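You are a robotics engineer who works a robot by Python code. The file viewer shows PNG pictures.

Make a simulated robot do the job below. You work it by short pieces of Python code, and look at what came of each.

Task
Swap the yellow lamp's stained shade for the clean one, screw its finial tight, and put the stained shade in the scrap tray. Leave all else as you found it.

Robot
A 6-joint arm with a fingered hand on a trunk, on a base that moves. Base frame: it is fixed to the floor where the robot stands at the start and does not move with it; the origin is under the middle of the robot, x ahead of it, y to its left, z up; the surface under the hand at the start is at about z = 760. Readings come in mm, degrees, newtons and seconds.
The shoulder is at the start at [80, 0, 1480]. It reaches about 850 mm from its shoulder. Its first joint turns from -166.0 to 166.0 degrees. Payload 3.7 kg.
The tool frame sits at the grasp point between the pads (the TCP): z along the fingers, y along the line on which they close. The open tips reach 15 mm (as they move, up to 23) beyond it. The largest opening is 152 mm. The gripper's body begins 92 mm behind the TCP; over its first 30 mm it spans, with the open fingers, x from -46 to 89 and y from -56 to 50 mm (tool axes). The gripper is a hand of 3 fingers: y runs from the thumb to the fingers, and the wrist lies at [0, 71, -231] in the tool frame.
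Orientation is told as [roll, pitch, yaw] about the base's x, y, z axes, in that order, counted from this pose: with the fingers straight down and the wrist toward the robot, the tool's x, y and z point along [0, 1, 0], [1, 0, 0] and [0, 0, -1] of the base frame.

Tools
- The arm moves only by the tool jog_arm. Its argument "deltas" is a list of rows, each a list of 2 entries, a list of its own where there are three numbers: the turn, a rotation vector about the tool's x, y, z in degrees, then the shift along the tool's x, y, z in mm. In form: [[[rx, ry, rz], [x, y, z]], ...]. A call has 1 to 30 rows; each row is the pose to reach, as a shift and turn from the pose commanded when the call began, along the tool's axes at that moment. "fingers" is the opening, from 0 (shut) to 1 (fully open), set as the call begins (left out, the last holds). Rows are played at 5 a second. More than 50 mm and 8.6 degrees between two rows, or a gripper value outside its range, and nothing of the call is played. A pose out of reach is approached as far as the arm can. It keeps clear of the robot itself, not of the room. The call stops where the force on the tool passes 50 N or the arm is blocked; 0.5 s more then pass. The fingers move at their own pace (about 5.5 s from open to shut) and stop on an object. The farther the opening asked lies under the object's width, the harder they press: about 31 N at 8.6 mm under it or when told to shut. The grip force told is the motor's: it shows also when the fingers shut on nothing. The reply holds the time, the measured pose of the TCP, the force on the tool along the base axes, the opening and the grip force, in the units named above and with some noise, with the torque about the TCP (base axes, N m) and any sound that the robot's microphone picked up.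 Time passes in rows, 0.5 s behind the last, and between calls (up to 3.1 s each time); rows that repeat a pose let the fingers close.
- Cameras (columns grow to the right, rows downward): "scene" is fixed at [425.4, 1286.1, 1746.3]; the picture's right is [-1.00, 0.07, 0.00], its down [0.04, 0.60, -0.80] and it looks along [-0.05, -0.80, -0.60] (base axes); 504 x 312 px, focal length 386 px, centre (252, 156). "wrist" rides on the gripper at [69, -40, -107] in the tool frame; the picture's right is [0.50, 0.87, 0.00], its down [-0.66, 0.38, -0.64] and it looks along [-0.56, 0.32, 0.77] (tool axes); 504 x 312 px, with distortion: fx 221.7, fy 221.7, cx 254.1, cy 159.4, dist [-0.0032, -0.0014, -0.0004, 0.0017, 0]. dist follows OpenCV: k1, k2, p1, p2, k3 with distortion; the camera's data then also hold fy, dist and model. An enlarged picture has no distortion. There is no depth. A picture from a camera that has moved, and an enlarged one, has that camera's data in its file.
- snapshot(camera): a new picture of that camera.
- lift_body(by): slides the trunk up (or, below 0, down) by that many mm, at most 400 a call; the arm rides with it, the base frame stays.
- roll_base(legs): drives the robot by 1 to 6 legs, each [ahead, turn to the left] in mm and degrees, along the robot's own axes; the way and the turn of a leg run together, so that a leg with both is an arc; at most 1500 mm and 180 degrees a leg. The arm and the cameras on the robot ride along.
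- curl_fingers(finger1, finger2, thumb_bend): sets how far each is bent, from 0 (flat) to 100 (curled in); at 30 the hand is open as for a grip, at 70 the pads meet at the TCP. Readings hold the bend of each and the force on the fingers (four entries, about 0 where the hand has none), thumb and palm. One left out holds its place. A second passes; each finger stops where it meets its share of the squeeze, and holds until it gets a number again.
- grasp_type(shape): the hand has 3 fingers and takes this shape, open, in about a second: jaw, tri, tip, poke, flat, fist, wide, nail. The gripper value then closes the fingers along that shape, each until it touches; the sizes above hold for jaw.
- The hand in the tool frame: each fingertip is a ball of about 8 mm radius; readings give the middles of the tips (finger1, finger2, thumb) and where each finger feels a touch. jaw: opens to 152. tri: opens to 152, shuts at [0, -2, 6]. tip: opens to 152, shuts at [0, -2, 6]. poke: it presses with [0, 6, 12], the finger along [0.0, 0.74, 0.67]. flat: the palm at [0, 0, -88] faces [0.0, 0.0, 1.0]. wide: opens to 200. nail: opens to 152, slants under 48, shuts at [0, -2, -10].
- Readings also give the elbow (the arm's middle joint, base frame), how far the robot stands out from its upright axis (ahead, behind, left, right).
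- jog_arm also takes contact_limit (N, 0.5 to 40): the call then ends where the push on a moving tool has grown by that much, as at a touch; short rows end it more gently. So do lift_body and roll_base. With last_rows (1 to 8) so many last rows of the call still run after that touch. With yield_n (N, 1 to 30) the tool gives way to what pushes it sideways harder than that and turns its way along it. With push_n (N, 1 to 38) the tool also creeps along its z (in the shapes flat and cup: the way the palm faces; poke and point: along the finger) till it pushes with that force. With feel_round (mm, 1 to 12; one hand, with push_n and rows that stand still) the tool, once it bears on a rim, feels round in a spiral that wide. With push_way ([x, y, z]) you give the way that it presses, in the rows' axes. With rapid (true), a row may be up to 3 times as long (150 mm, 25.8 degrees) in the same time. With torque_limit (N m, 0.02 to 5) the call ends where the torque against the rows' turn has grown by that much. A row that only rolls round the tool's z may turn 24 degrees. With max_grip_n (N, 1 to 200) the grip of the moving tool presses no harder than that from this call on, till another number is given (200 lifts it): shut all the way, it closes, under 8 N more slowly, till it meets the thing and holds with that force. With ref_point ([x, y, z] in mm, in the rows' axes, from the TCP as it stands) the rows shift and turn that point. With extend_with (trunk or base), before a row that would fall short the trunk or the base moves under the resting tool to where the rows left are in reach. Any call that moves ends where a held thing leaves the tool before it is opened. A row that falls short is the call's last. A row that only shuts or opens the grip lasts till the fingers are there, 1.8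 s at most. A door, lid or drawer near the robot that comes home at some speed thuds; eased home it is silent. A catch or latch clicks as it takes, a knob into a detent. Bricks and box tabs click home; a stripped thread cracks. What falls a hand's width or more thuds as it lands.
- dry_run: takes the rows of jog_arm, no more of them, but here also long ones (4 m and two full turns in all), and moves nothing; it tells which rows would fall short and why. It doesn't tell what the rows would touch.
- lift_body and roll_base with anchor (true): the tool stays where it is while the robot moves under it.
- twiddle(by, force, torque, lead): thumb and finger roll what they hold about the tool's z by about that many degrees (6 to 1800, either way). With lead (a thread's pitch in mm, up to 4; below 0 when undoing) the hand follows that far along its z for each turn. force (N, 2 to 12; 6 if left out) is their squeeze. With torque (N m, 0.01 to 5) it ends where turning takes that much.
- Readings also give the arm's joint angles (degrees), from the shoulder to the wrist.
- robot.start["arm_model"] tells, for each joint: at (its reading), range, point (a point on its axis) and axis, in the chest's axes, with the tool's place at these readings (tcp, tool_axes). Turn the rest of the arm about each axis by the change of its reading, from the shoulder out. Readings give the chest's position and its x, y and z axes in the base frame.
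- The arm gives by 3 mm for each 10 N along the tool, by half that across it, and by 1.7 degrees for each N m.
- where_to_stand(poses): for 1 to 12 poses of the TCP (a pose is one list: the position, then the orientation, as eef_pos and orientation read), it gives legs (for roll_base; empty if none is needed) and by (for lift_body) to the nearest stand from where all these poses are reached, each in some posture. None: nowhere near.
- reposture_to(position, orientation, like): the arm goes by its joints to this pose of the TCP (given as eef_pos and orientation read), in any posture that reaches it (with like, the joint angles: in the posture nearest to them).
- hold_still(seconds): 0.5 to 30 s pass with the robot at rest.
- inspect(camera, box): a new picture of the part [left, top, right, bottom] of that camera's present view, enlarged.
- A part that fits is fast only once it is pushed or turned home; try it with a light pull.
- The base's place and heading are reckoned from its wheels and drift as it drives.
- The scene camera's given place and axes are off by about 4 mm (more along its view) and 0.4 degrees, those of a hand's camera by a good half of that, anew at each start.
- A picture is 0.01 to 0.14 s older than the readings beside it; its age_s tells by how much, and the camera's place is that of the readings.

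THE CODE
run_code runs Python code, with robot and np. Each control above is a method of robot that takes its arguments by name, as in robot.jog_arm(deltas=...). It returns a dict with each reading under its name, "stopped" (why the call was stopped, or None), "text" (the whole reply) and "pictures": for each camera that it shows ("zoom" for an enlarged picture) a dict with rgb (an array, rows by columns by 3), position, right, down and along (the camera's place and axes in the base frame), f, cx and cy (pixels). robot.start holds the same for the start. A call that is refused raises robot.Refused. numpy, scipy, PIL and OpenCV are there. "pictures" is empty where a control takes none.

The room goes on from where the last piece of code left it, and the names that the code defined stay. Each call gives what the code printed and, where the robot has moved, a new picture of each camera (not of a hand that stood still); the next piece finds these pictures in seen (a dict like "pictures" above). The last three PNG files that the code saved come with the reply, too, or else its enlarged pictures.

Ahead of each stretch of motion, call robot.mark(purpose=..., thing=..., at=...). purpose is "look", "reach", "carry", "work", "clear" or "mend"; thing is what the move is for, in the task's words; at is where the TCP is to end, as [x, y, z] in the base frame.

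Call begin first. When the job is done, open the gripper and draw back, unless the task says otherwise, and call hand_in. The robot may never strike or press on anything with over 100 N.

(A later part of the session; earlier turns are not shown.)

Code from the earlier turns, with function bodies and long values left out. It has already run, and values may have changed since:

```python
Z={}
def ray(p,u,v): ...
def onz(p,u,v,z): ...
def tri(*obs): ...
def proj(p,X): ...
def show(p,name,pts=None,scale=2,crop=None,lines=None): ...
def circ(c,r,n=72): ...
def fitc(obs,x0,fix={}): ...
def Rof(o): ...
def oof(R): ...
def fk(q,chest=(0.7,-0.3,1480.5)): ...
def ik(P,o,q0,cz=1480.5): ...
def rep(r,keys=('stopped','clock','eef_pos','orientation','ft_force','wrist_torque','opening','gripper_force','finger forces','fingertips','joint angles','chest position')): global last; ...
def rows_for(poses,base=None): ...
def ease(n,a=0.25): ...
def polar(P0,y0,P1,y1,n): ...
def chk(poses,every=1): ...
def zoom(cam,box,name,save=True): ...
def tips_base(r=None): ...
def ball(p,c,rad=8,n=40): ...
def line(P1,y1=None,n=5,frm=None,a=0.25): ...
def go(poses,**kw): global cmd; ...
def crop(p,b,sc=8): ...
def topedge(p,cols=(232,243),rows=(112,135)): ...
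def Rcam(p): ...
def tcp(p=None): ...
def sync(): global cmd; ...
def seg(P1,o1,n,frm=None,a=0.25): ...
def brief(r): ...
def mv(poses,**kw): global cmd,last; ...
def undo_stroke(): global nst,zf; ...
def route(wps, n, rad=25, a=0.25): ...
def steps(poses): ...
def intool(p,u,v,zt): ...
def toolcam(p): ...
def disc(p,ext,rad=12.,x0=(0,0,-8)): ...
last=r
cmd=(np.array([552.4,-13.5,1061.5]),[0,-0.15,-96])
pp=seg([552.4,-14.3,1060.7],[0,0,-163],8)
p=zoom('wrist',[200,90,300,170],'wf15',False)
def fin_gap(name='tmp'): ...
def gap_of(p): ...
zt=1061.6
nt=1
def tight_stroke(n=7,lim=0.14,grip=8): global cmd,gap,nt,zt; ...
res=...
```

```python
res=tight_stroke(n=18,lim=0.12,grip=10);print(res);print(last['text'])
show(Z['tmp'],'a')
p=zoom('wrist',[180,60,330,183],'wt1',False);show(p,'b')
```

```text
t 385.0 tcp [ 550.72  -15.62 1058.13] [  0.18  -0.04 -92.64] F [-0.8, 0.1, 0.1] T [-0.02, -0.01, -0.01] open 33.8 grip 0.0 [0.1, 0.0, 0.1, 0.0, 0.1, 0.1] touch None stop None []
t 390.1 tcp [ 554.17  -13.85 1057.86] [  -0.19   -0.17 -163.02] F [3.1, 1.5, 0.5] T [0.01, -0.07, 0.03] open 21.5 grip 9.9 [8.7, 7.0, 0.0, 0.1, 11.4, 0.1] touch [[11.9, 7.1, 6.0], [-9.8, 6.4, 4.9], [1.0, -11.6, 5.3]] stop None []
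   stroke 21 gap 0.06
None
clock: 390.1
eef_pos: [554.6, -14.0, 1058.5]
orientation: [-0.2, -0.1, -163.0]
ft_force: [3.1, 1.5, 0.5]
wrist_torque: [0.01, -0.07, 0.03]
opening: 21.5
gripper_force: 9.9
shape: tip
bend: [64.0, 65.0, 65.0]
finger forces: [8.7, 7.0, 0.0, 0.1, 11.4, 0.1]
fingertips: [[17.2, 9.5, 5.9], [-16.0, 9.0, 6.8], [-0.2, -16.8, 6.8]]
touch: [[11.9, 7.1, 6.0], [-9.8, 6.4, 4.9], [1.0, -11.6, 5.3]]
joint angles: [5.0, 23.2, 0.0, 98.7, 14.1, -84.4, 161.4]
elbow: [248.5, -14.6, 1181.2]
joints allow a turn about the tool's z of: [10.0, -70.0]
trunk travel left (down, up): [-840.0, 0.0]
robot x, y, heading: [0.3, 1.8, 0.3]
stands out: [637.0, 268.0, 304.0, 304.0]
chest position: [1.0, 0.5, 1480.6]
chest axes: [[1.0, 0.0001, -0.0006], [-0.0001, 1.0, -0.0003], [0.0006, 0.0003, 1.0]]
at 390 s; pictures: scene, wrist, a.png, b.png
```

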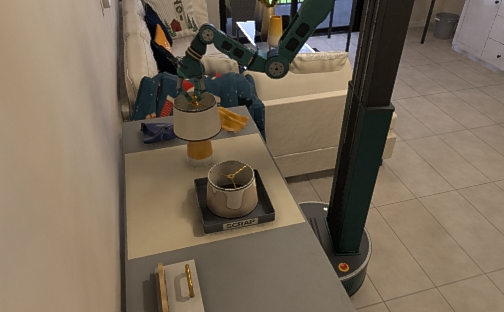

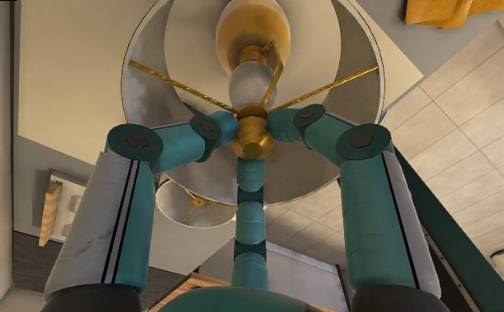

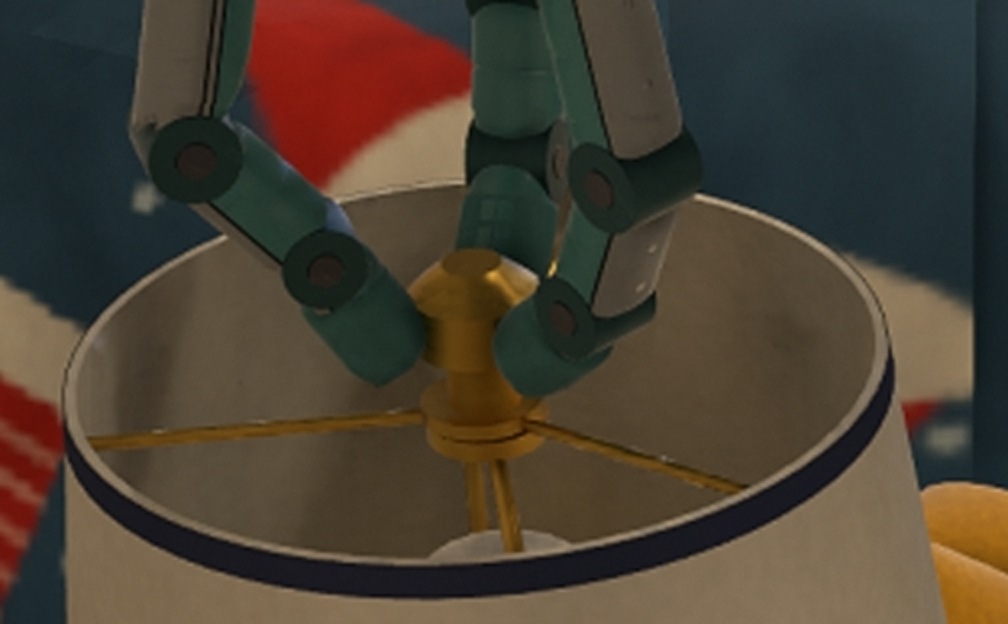

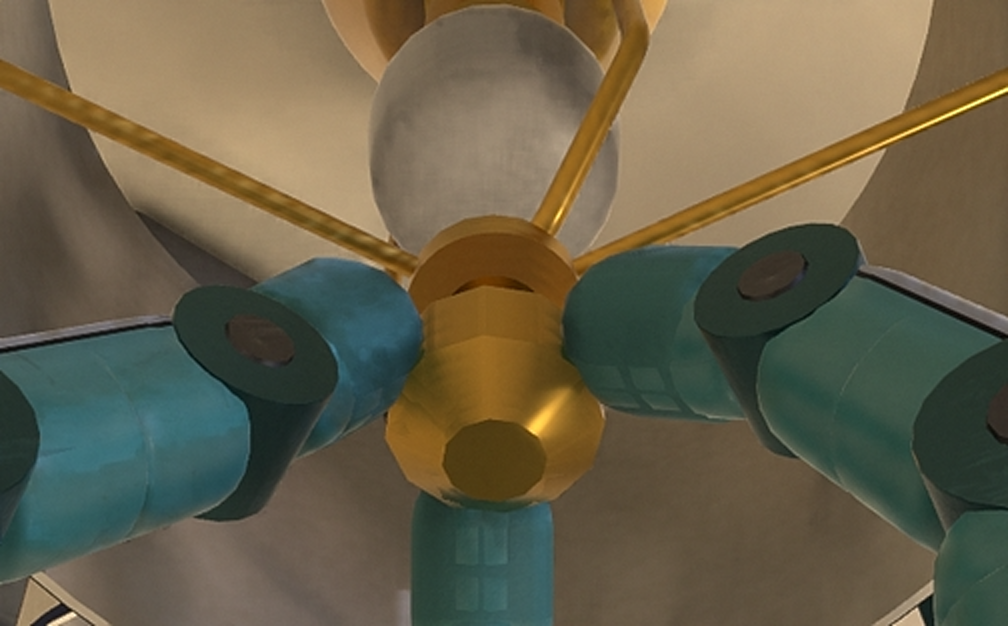

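```python
res=tight_stroke(n=24,lim=0.12,grip=10);print(res);print(last['text'])
show(Z['tmp'],'a')
p=zoom('wrist',[180,60,330,183],'wt2',False);show(p,'b')
```

```text
t 392.6 tcp [ 549.96  -14.64 1058.17] [  0.12  -0.01 -92.57] F [0.2, 0.4, -0.9] T [0.01, 0.06, 0.03] open 34.0 grip 0.0 [0.0, 0.0, 0.0, 0.0, 0.0, 0.1] touch None stop None []
t 398.4 tcp [ 552.52  -14.   1057.1 ] [   0.17    0.31 -143.92] F [2.3, -0.8, 1.0] T [-0.03, -0.06, 0.06] open 21.1 grip 9.6 [10.1, 8.8, 0.0, 0.0, 8.0, 0.0] touch [[12.1, 8.0, 6.2], [-11.1, 5.6, 5.7], [1.7, -12.0, 4.8]] stop stopped in row 18: the torque grew by the amount asked; the commanded pose is now the measured one []
   stroke 22 gap -0.31
stop
clock: 398.4
eef_pos: [552.5, -14.0, 1058.3]
orientation: [0.2, 0.3, -144.0]
ft_force: [2.3, -0.8, 1.0]
wrist_torque: [-0.03, -0.06, 0.06]
opening: 21.1
gripper_force: 9.6
shape: tip
bend: [64.0, 65.0, 64.0]
finger forces: [10.1, 8.8, 0.0, 0.0, 8.0, 0.0]
fingertips: [[18.5, 10.1, 6.3], [-16.2, 8.7, 6.1], [-0.4, -16.5, 5.8]]
touch: [[12.1, 8.0, 6.2], [-11.1, 5.6, 5.7], [1.7, -12.0, 4.8]]
joint angles: [7.6, 24.7, 0.0, 96.0, 26.4, -89.1, 143.4]
elbow: [253.8, -24.1, 1184.4]
joints allow a turn about the tool's z of: [30.0, -50.0]
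trunk travel left (down, up): [-840.0, 0.0]
robot x, y, heading: [0.3, 1.8, 0.3]
stands out: [654.0, 268.0, 304.0, 304.0]
chest position: [-0.4, 0.1, 1478.5]
chest axes: [[1.0, 0.0, -0.0002], [0.0, 1.0, 0.0001], [0.0002, -0.0001, 1.0]]
stopped in row 18: the torque grew by the amount asked; the commanded pose is now the measured one
at 398 s; pictures: scene, wrist, a.png, b.png
```

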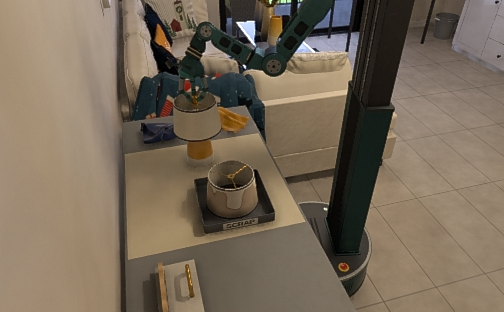

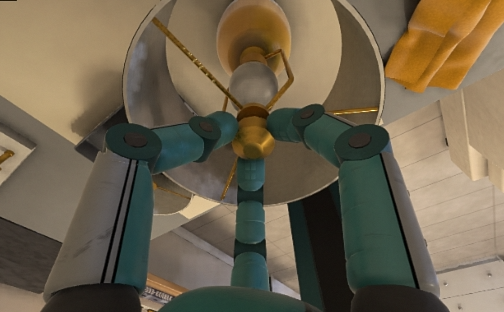

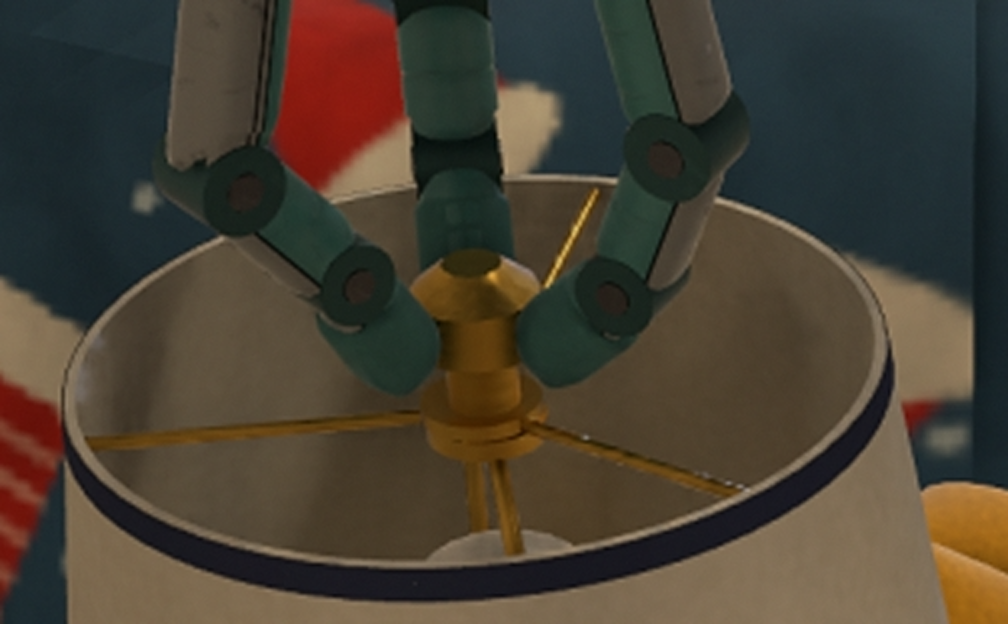

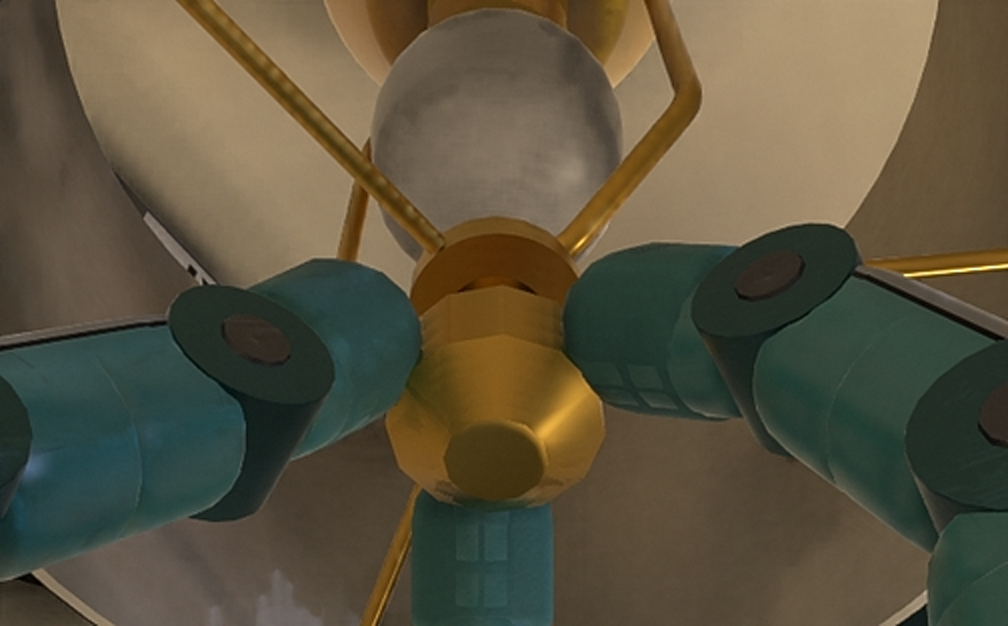

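```python
c0=cmd[0].copy();o0=list(cmd[1])
pp=[(c0+np.array([0.4,-0.2,0])*min(1,k/4),[o0[0],o0[1],o0[2]-1.2*k]) for k in range(1,14)]
r=mv(pp,torque_limit=0.10);print(r['text'])
print(fin_gap());show(Z['tmp'],'a')
p=zoom('wrist',[180,60,330,183],'wt3',False);show(p,'b')
```

```text
t 403.9 tcp [ 554.01  -13.78 1057.49] [  -0.      0.04 -156.04] F [0.9, -0.1, 0.9] T [0.0, -0.01, 0.14] open 21.5 grip 9.8 [10.3, 10.0, 0.0, 0.0, 7.2, 0.0] touch [[11.7, 8.1, 6.6], [-11.0, 7.2, 6.3], [-0.1, -10.8, 5.3]] stop stopped in row 11: the torque grew by the amount asked; the commanded pose is now the measured one []
clock: 403.9
eef_pos: [553.5, -13.0, 1056.7]
orientation: [0.1, 0.0, -156.1]
ft_force: [0.9, -0.1, 0.9]
wrist_torque: [0.0, -0.01, 0.14]
opening: 21.5
gripper_force: 9.8
shape: tip
bend: [64.0, 65.0, 64.0]
finger forces: [10.3, 10.0, 0.0, 0.0, 7.2, 0.0]
fingertips: [[16.6, 9.6, 6.2], [-16.2, 8.7, 6.1], [-0.2, -16.9, 5.3]]
touch: [[11.7, 8.1, 6.6], [-11.0, 7.2, 6.3], [-0.1, -10.8, 5.3]]
joint angles: [6.0, 23.7, 0.0, 97.7, 18.7, -85.6, 154.7]
elbow: [248.8, -17.2, 1180.8]
joints allow a turn about the tool's z of: [10.0, -70.0]
trunk travel left (down, up): [-840.0, 0.0]
robot x, y, heading: [0.3, 1.8, 0.3]
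stands out: [645.0, 268.0, 304.0, 304.0]
chest position: [-0.4, 0.1, 1478.5]
chest axes: [[1.0, 0.0, -0.0001], [0.0, 1.0, 0.0], [0.0001, 0.0, 1.0]]
stopped in row 11: the torque grew by the amount asked; the commanded pose is now the measured one
-0.15
at 404 s; pictures: scene, wrist, a.png, b.png
```

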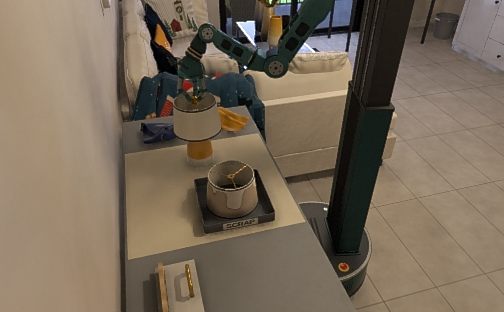

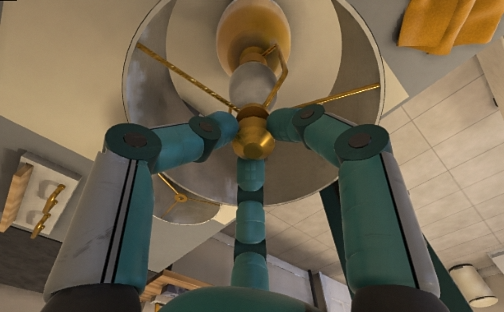

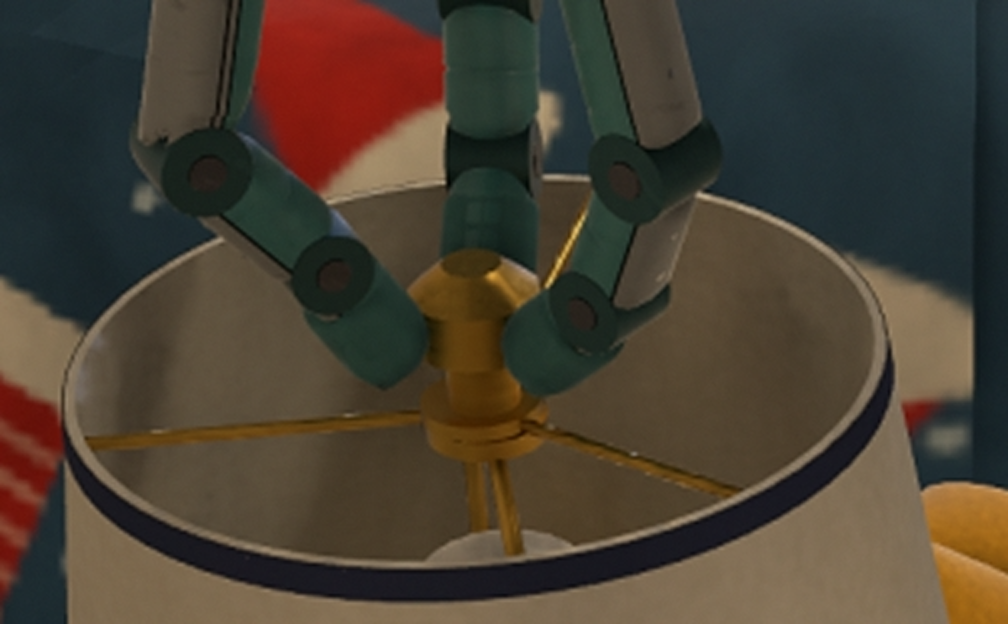

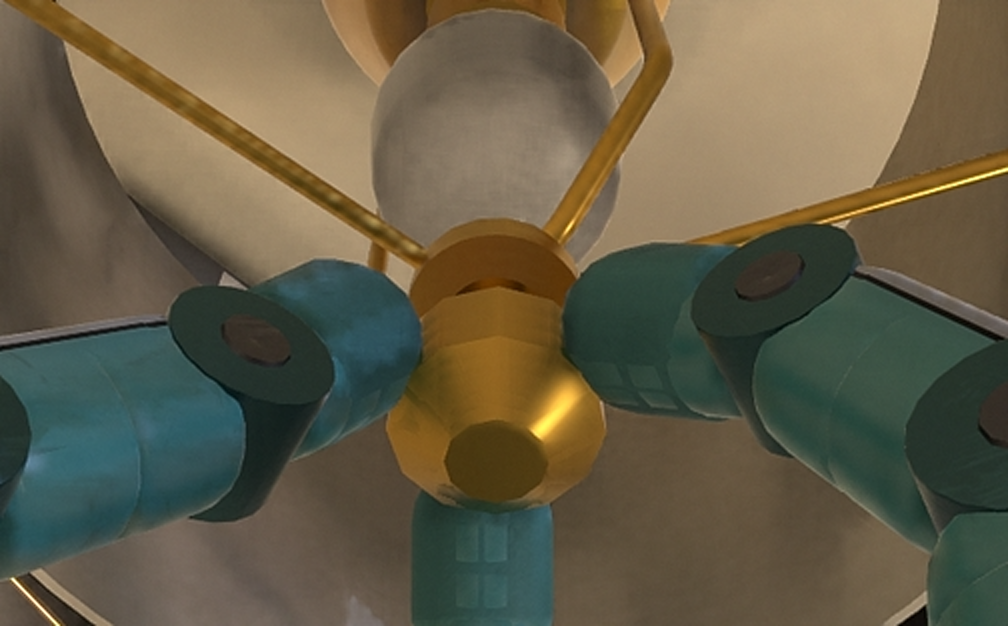

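```python
c0=cmd[0].copy();o0=list(cmd[1])
pp=[(c0,[o0[0],o0[1],o0[2]-1.5*k]) for k in range(1,8)]
r=mv(pp,torque_limit=0.11);print(r['text'])
print(fin_gap());show(Z['tmp'],'a')
p=zoom('wrist',[180,60,330,183],'wt4',False);show(p,'b')
```

```text
t 405.8 tcp [ 552.45  -14.03 1057.34] [   0.01   -0.05 -166.34] F [-0.5, -0.5, 0.1] T [-0.02, 0.01, 0.21] open 21.0 grip 9.6 [10.1, 8.6, 0.0, 0.0, 8.2, 0.0] touch [[12.8, 6.5, 6.0], [-9.8, 7.0, 5.2], [-0.1, -11.2, 5.7]] stop None []
clock: 405.8
eef_pos: [553.5, -13.0, 1057.1]
orientation: [0.0, -0.1, -166.4]
ft_force: [-0.5, -0.5, 0.1]
wrist_torque: [-0.02, 0.01, 0.21]
opening: 21.0
gripper_force: 9.6
shape: tip
bend: [64.0, 65.0, 64.0]
finger forces: [10.1, 8.6, 0.0, 0.0, 8.2, 0.0]
fingertips: [[17.4, 9.8, 6.2], [-16.2, 8.7, 6.1], [-0.2, -16.9, 5.3]]
touch: [[12.8, 6.5, 6.0], [-9.8, 7.0, 5.2], [-0.1, -11.2, 5.7]]
joint angles: [4.3, 23.0, 0.0, 99.0, 11.5, -83.6, 164.7]
elbow: [245.8, -13.8, 1178.2]
joints allow a turn about the tool's z of: [0.0, -80.0]
trunk travel left (down, up): [-840.0, 0.0]
robot x, y, heading: [0.3, 1.8, 0.3]
stands out: [632.0, 268.0, 304.0, 304.0]
chest position: [-0.5, 0.2, 1478.5]
chest axes: [[1.0, 0.0001, 0.0], [-0.0001, 1.0, 0.0], [0.0, 0.0, 1.0]]
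-0.33
at 406 s; pictures: scene, wrist, a.png, b.png
```

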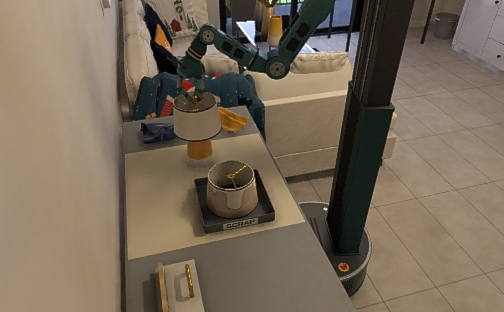

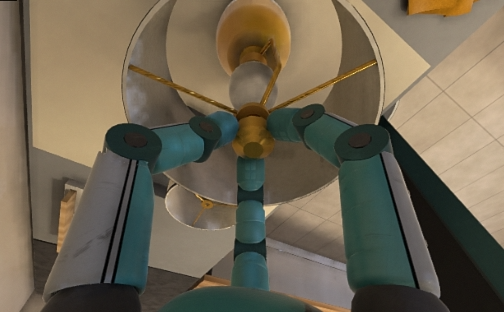

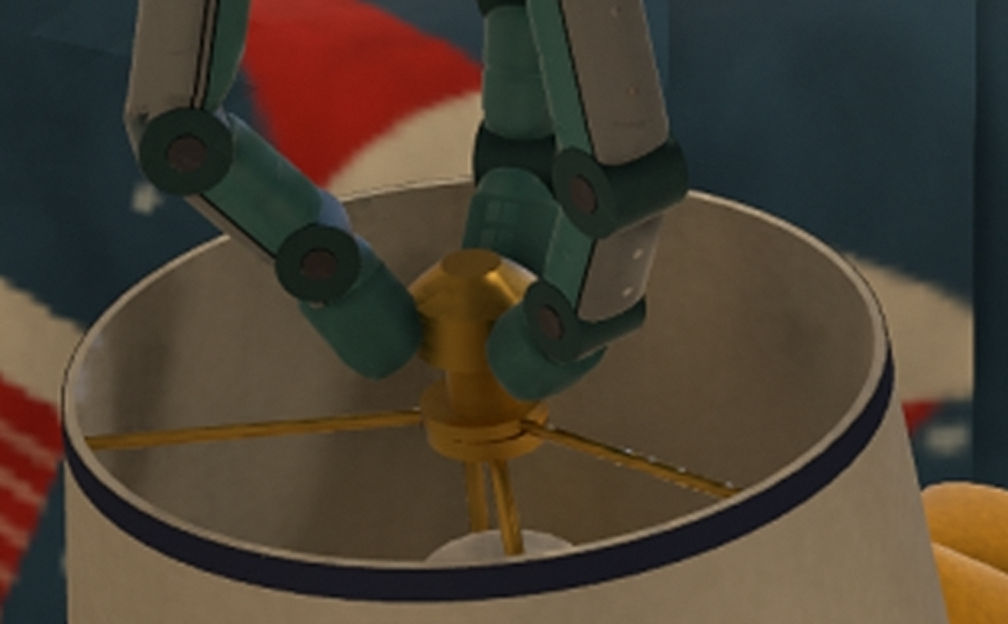

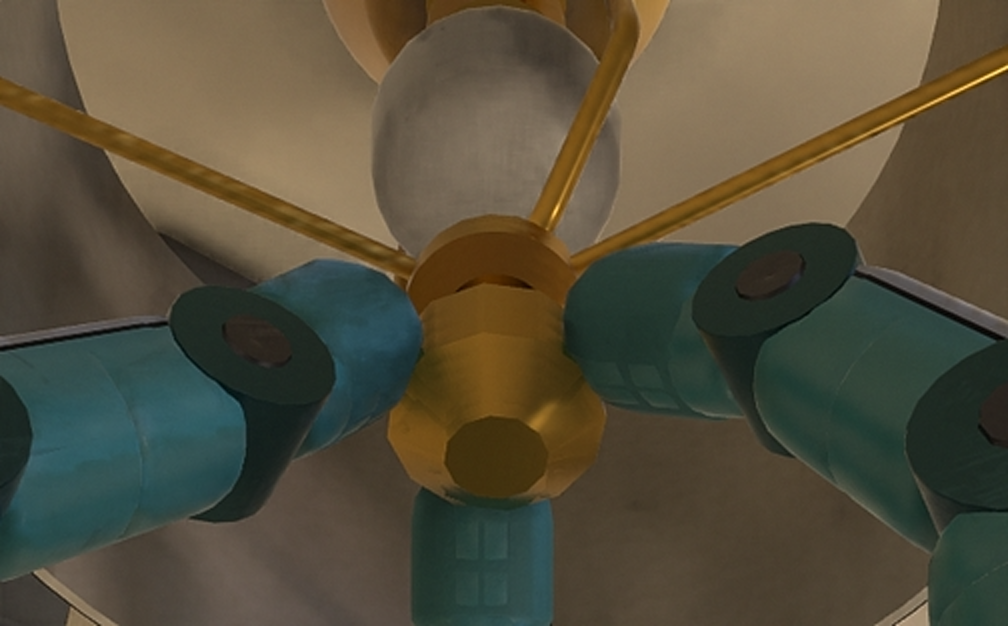

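```python
robot.mark(purpose='clear',thing='finial',at=[510,-14,1185])
c0=cmd[0].copy()
path=[cmd]+route([([c0[0],c0[1],1125],-165),([510,-14,1185],-160)],9,rad=20)
t=robot.dry_run(deltas=rows_for(path,cmd))['text'];print(t)
if t.startswith('every'):
    r=mv([cmd],fingers=0.3)
    r=mv(path[1:],fingers=0.8)
    p=zoom('scene',[170,82,222,114],'fin',False);show(p,'a')
    p=zoom('scene',[150,80,260,175],'fin2',False);show(p,'b')
    p=zoom('scene',[110,130,340,312],'fin3',False);show(p,'c')
```

```text
every row is in reach
fingertips at the last pose, as now bent (base frame): [[505.0, -34.0, 1180.0], [495.0, -2.0, 1179.0], [525.0, -8.0, 1181.0]]
t 407.2 tcp [ 552.3   -13.68 1057.7 ] [  -0.05   -0.04 -166.59] F [-0.37, -0.13, -0.21] T [-0.01, 0.0, 0.01] open 46.2 grip 0.0 [0.0, 0.0, 0.0, 0.0, 0.0, 0.1] touch None stop None []
t 409.5 tcp [ 505.91  -14.66 1184.1 ] [   0.04    0.1  -160.37] F [-0.4, 0.6, -0.8] T [0.03, 0.05, 0.03] open 120.1 grip 0.0 [0.0, 0.0, 0.1, 0.0, 0.0, 0.0] touch None stop None []
at 409 s; pictures: scene, wrist, a.png, b.png, c.png
```

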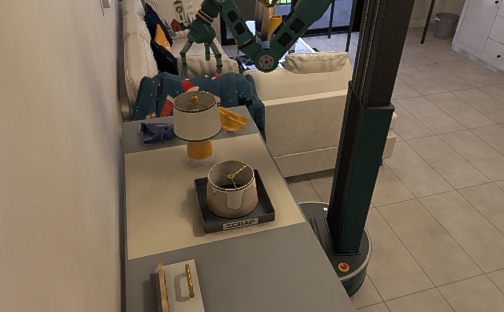

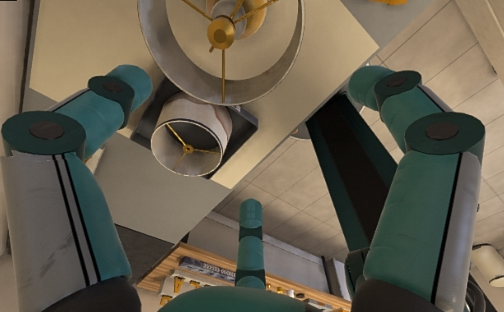

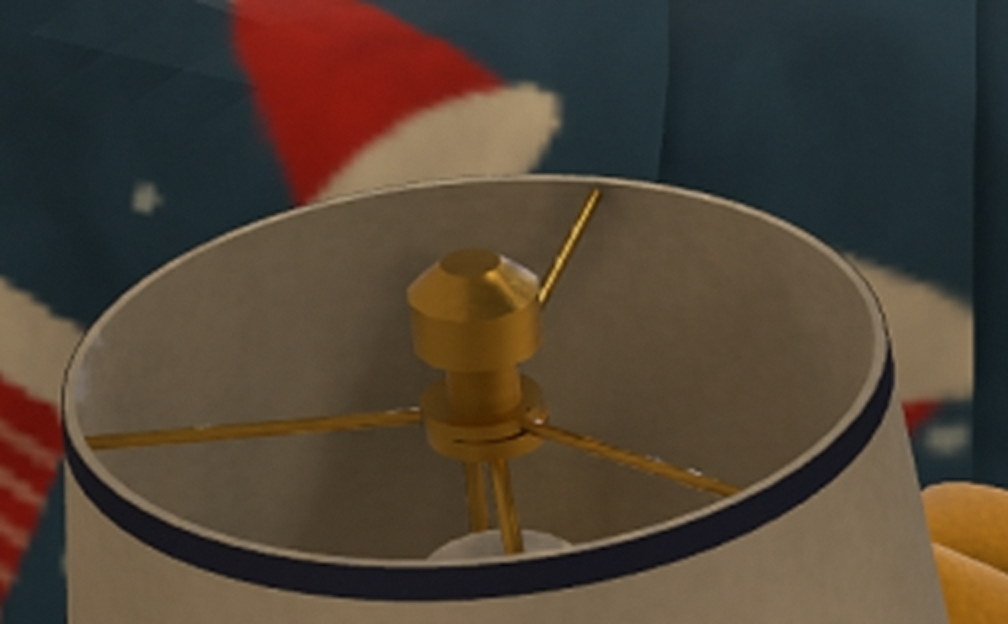

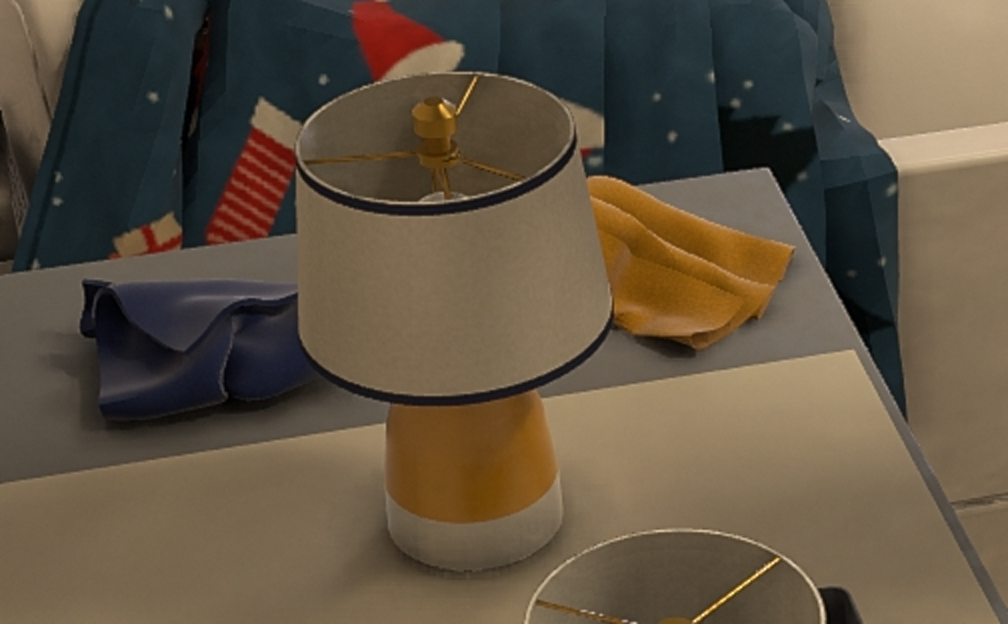

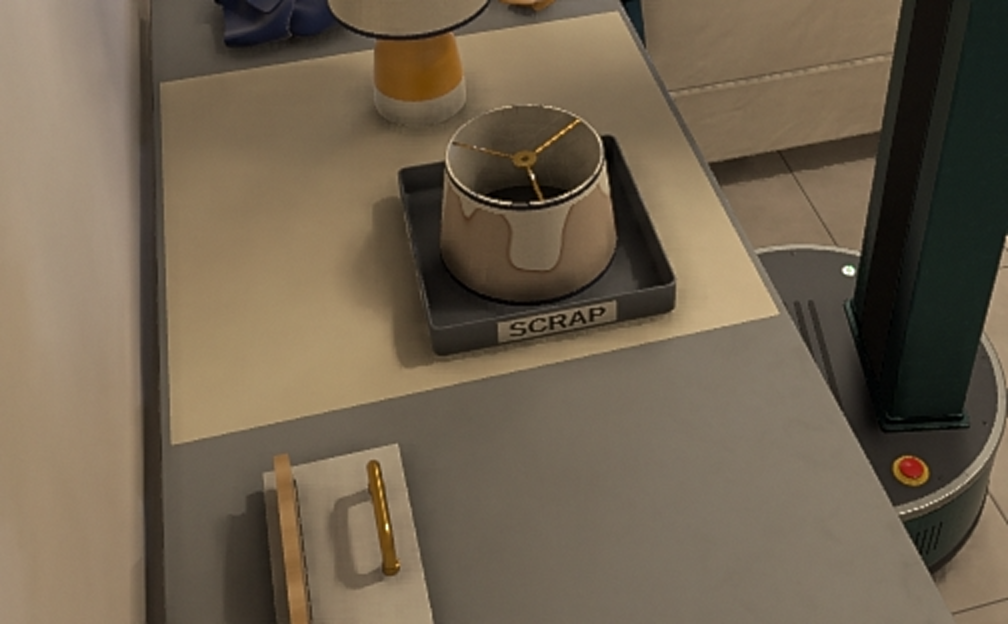

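Request:
hand_in()

```text
Handed in.
```

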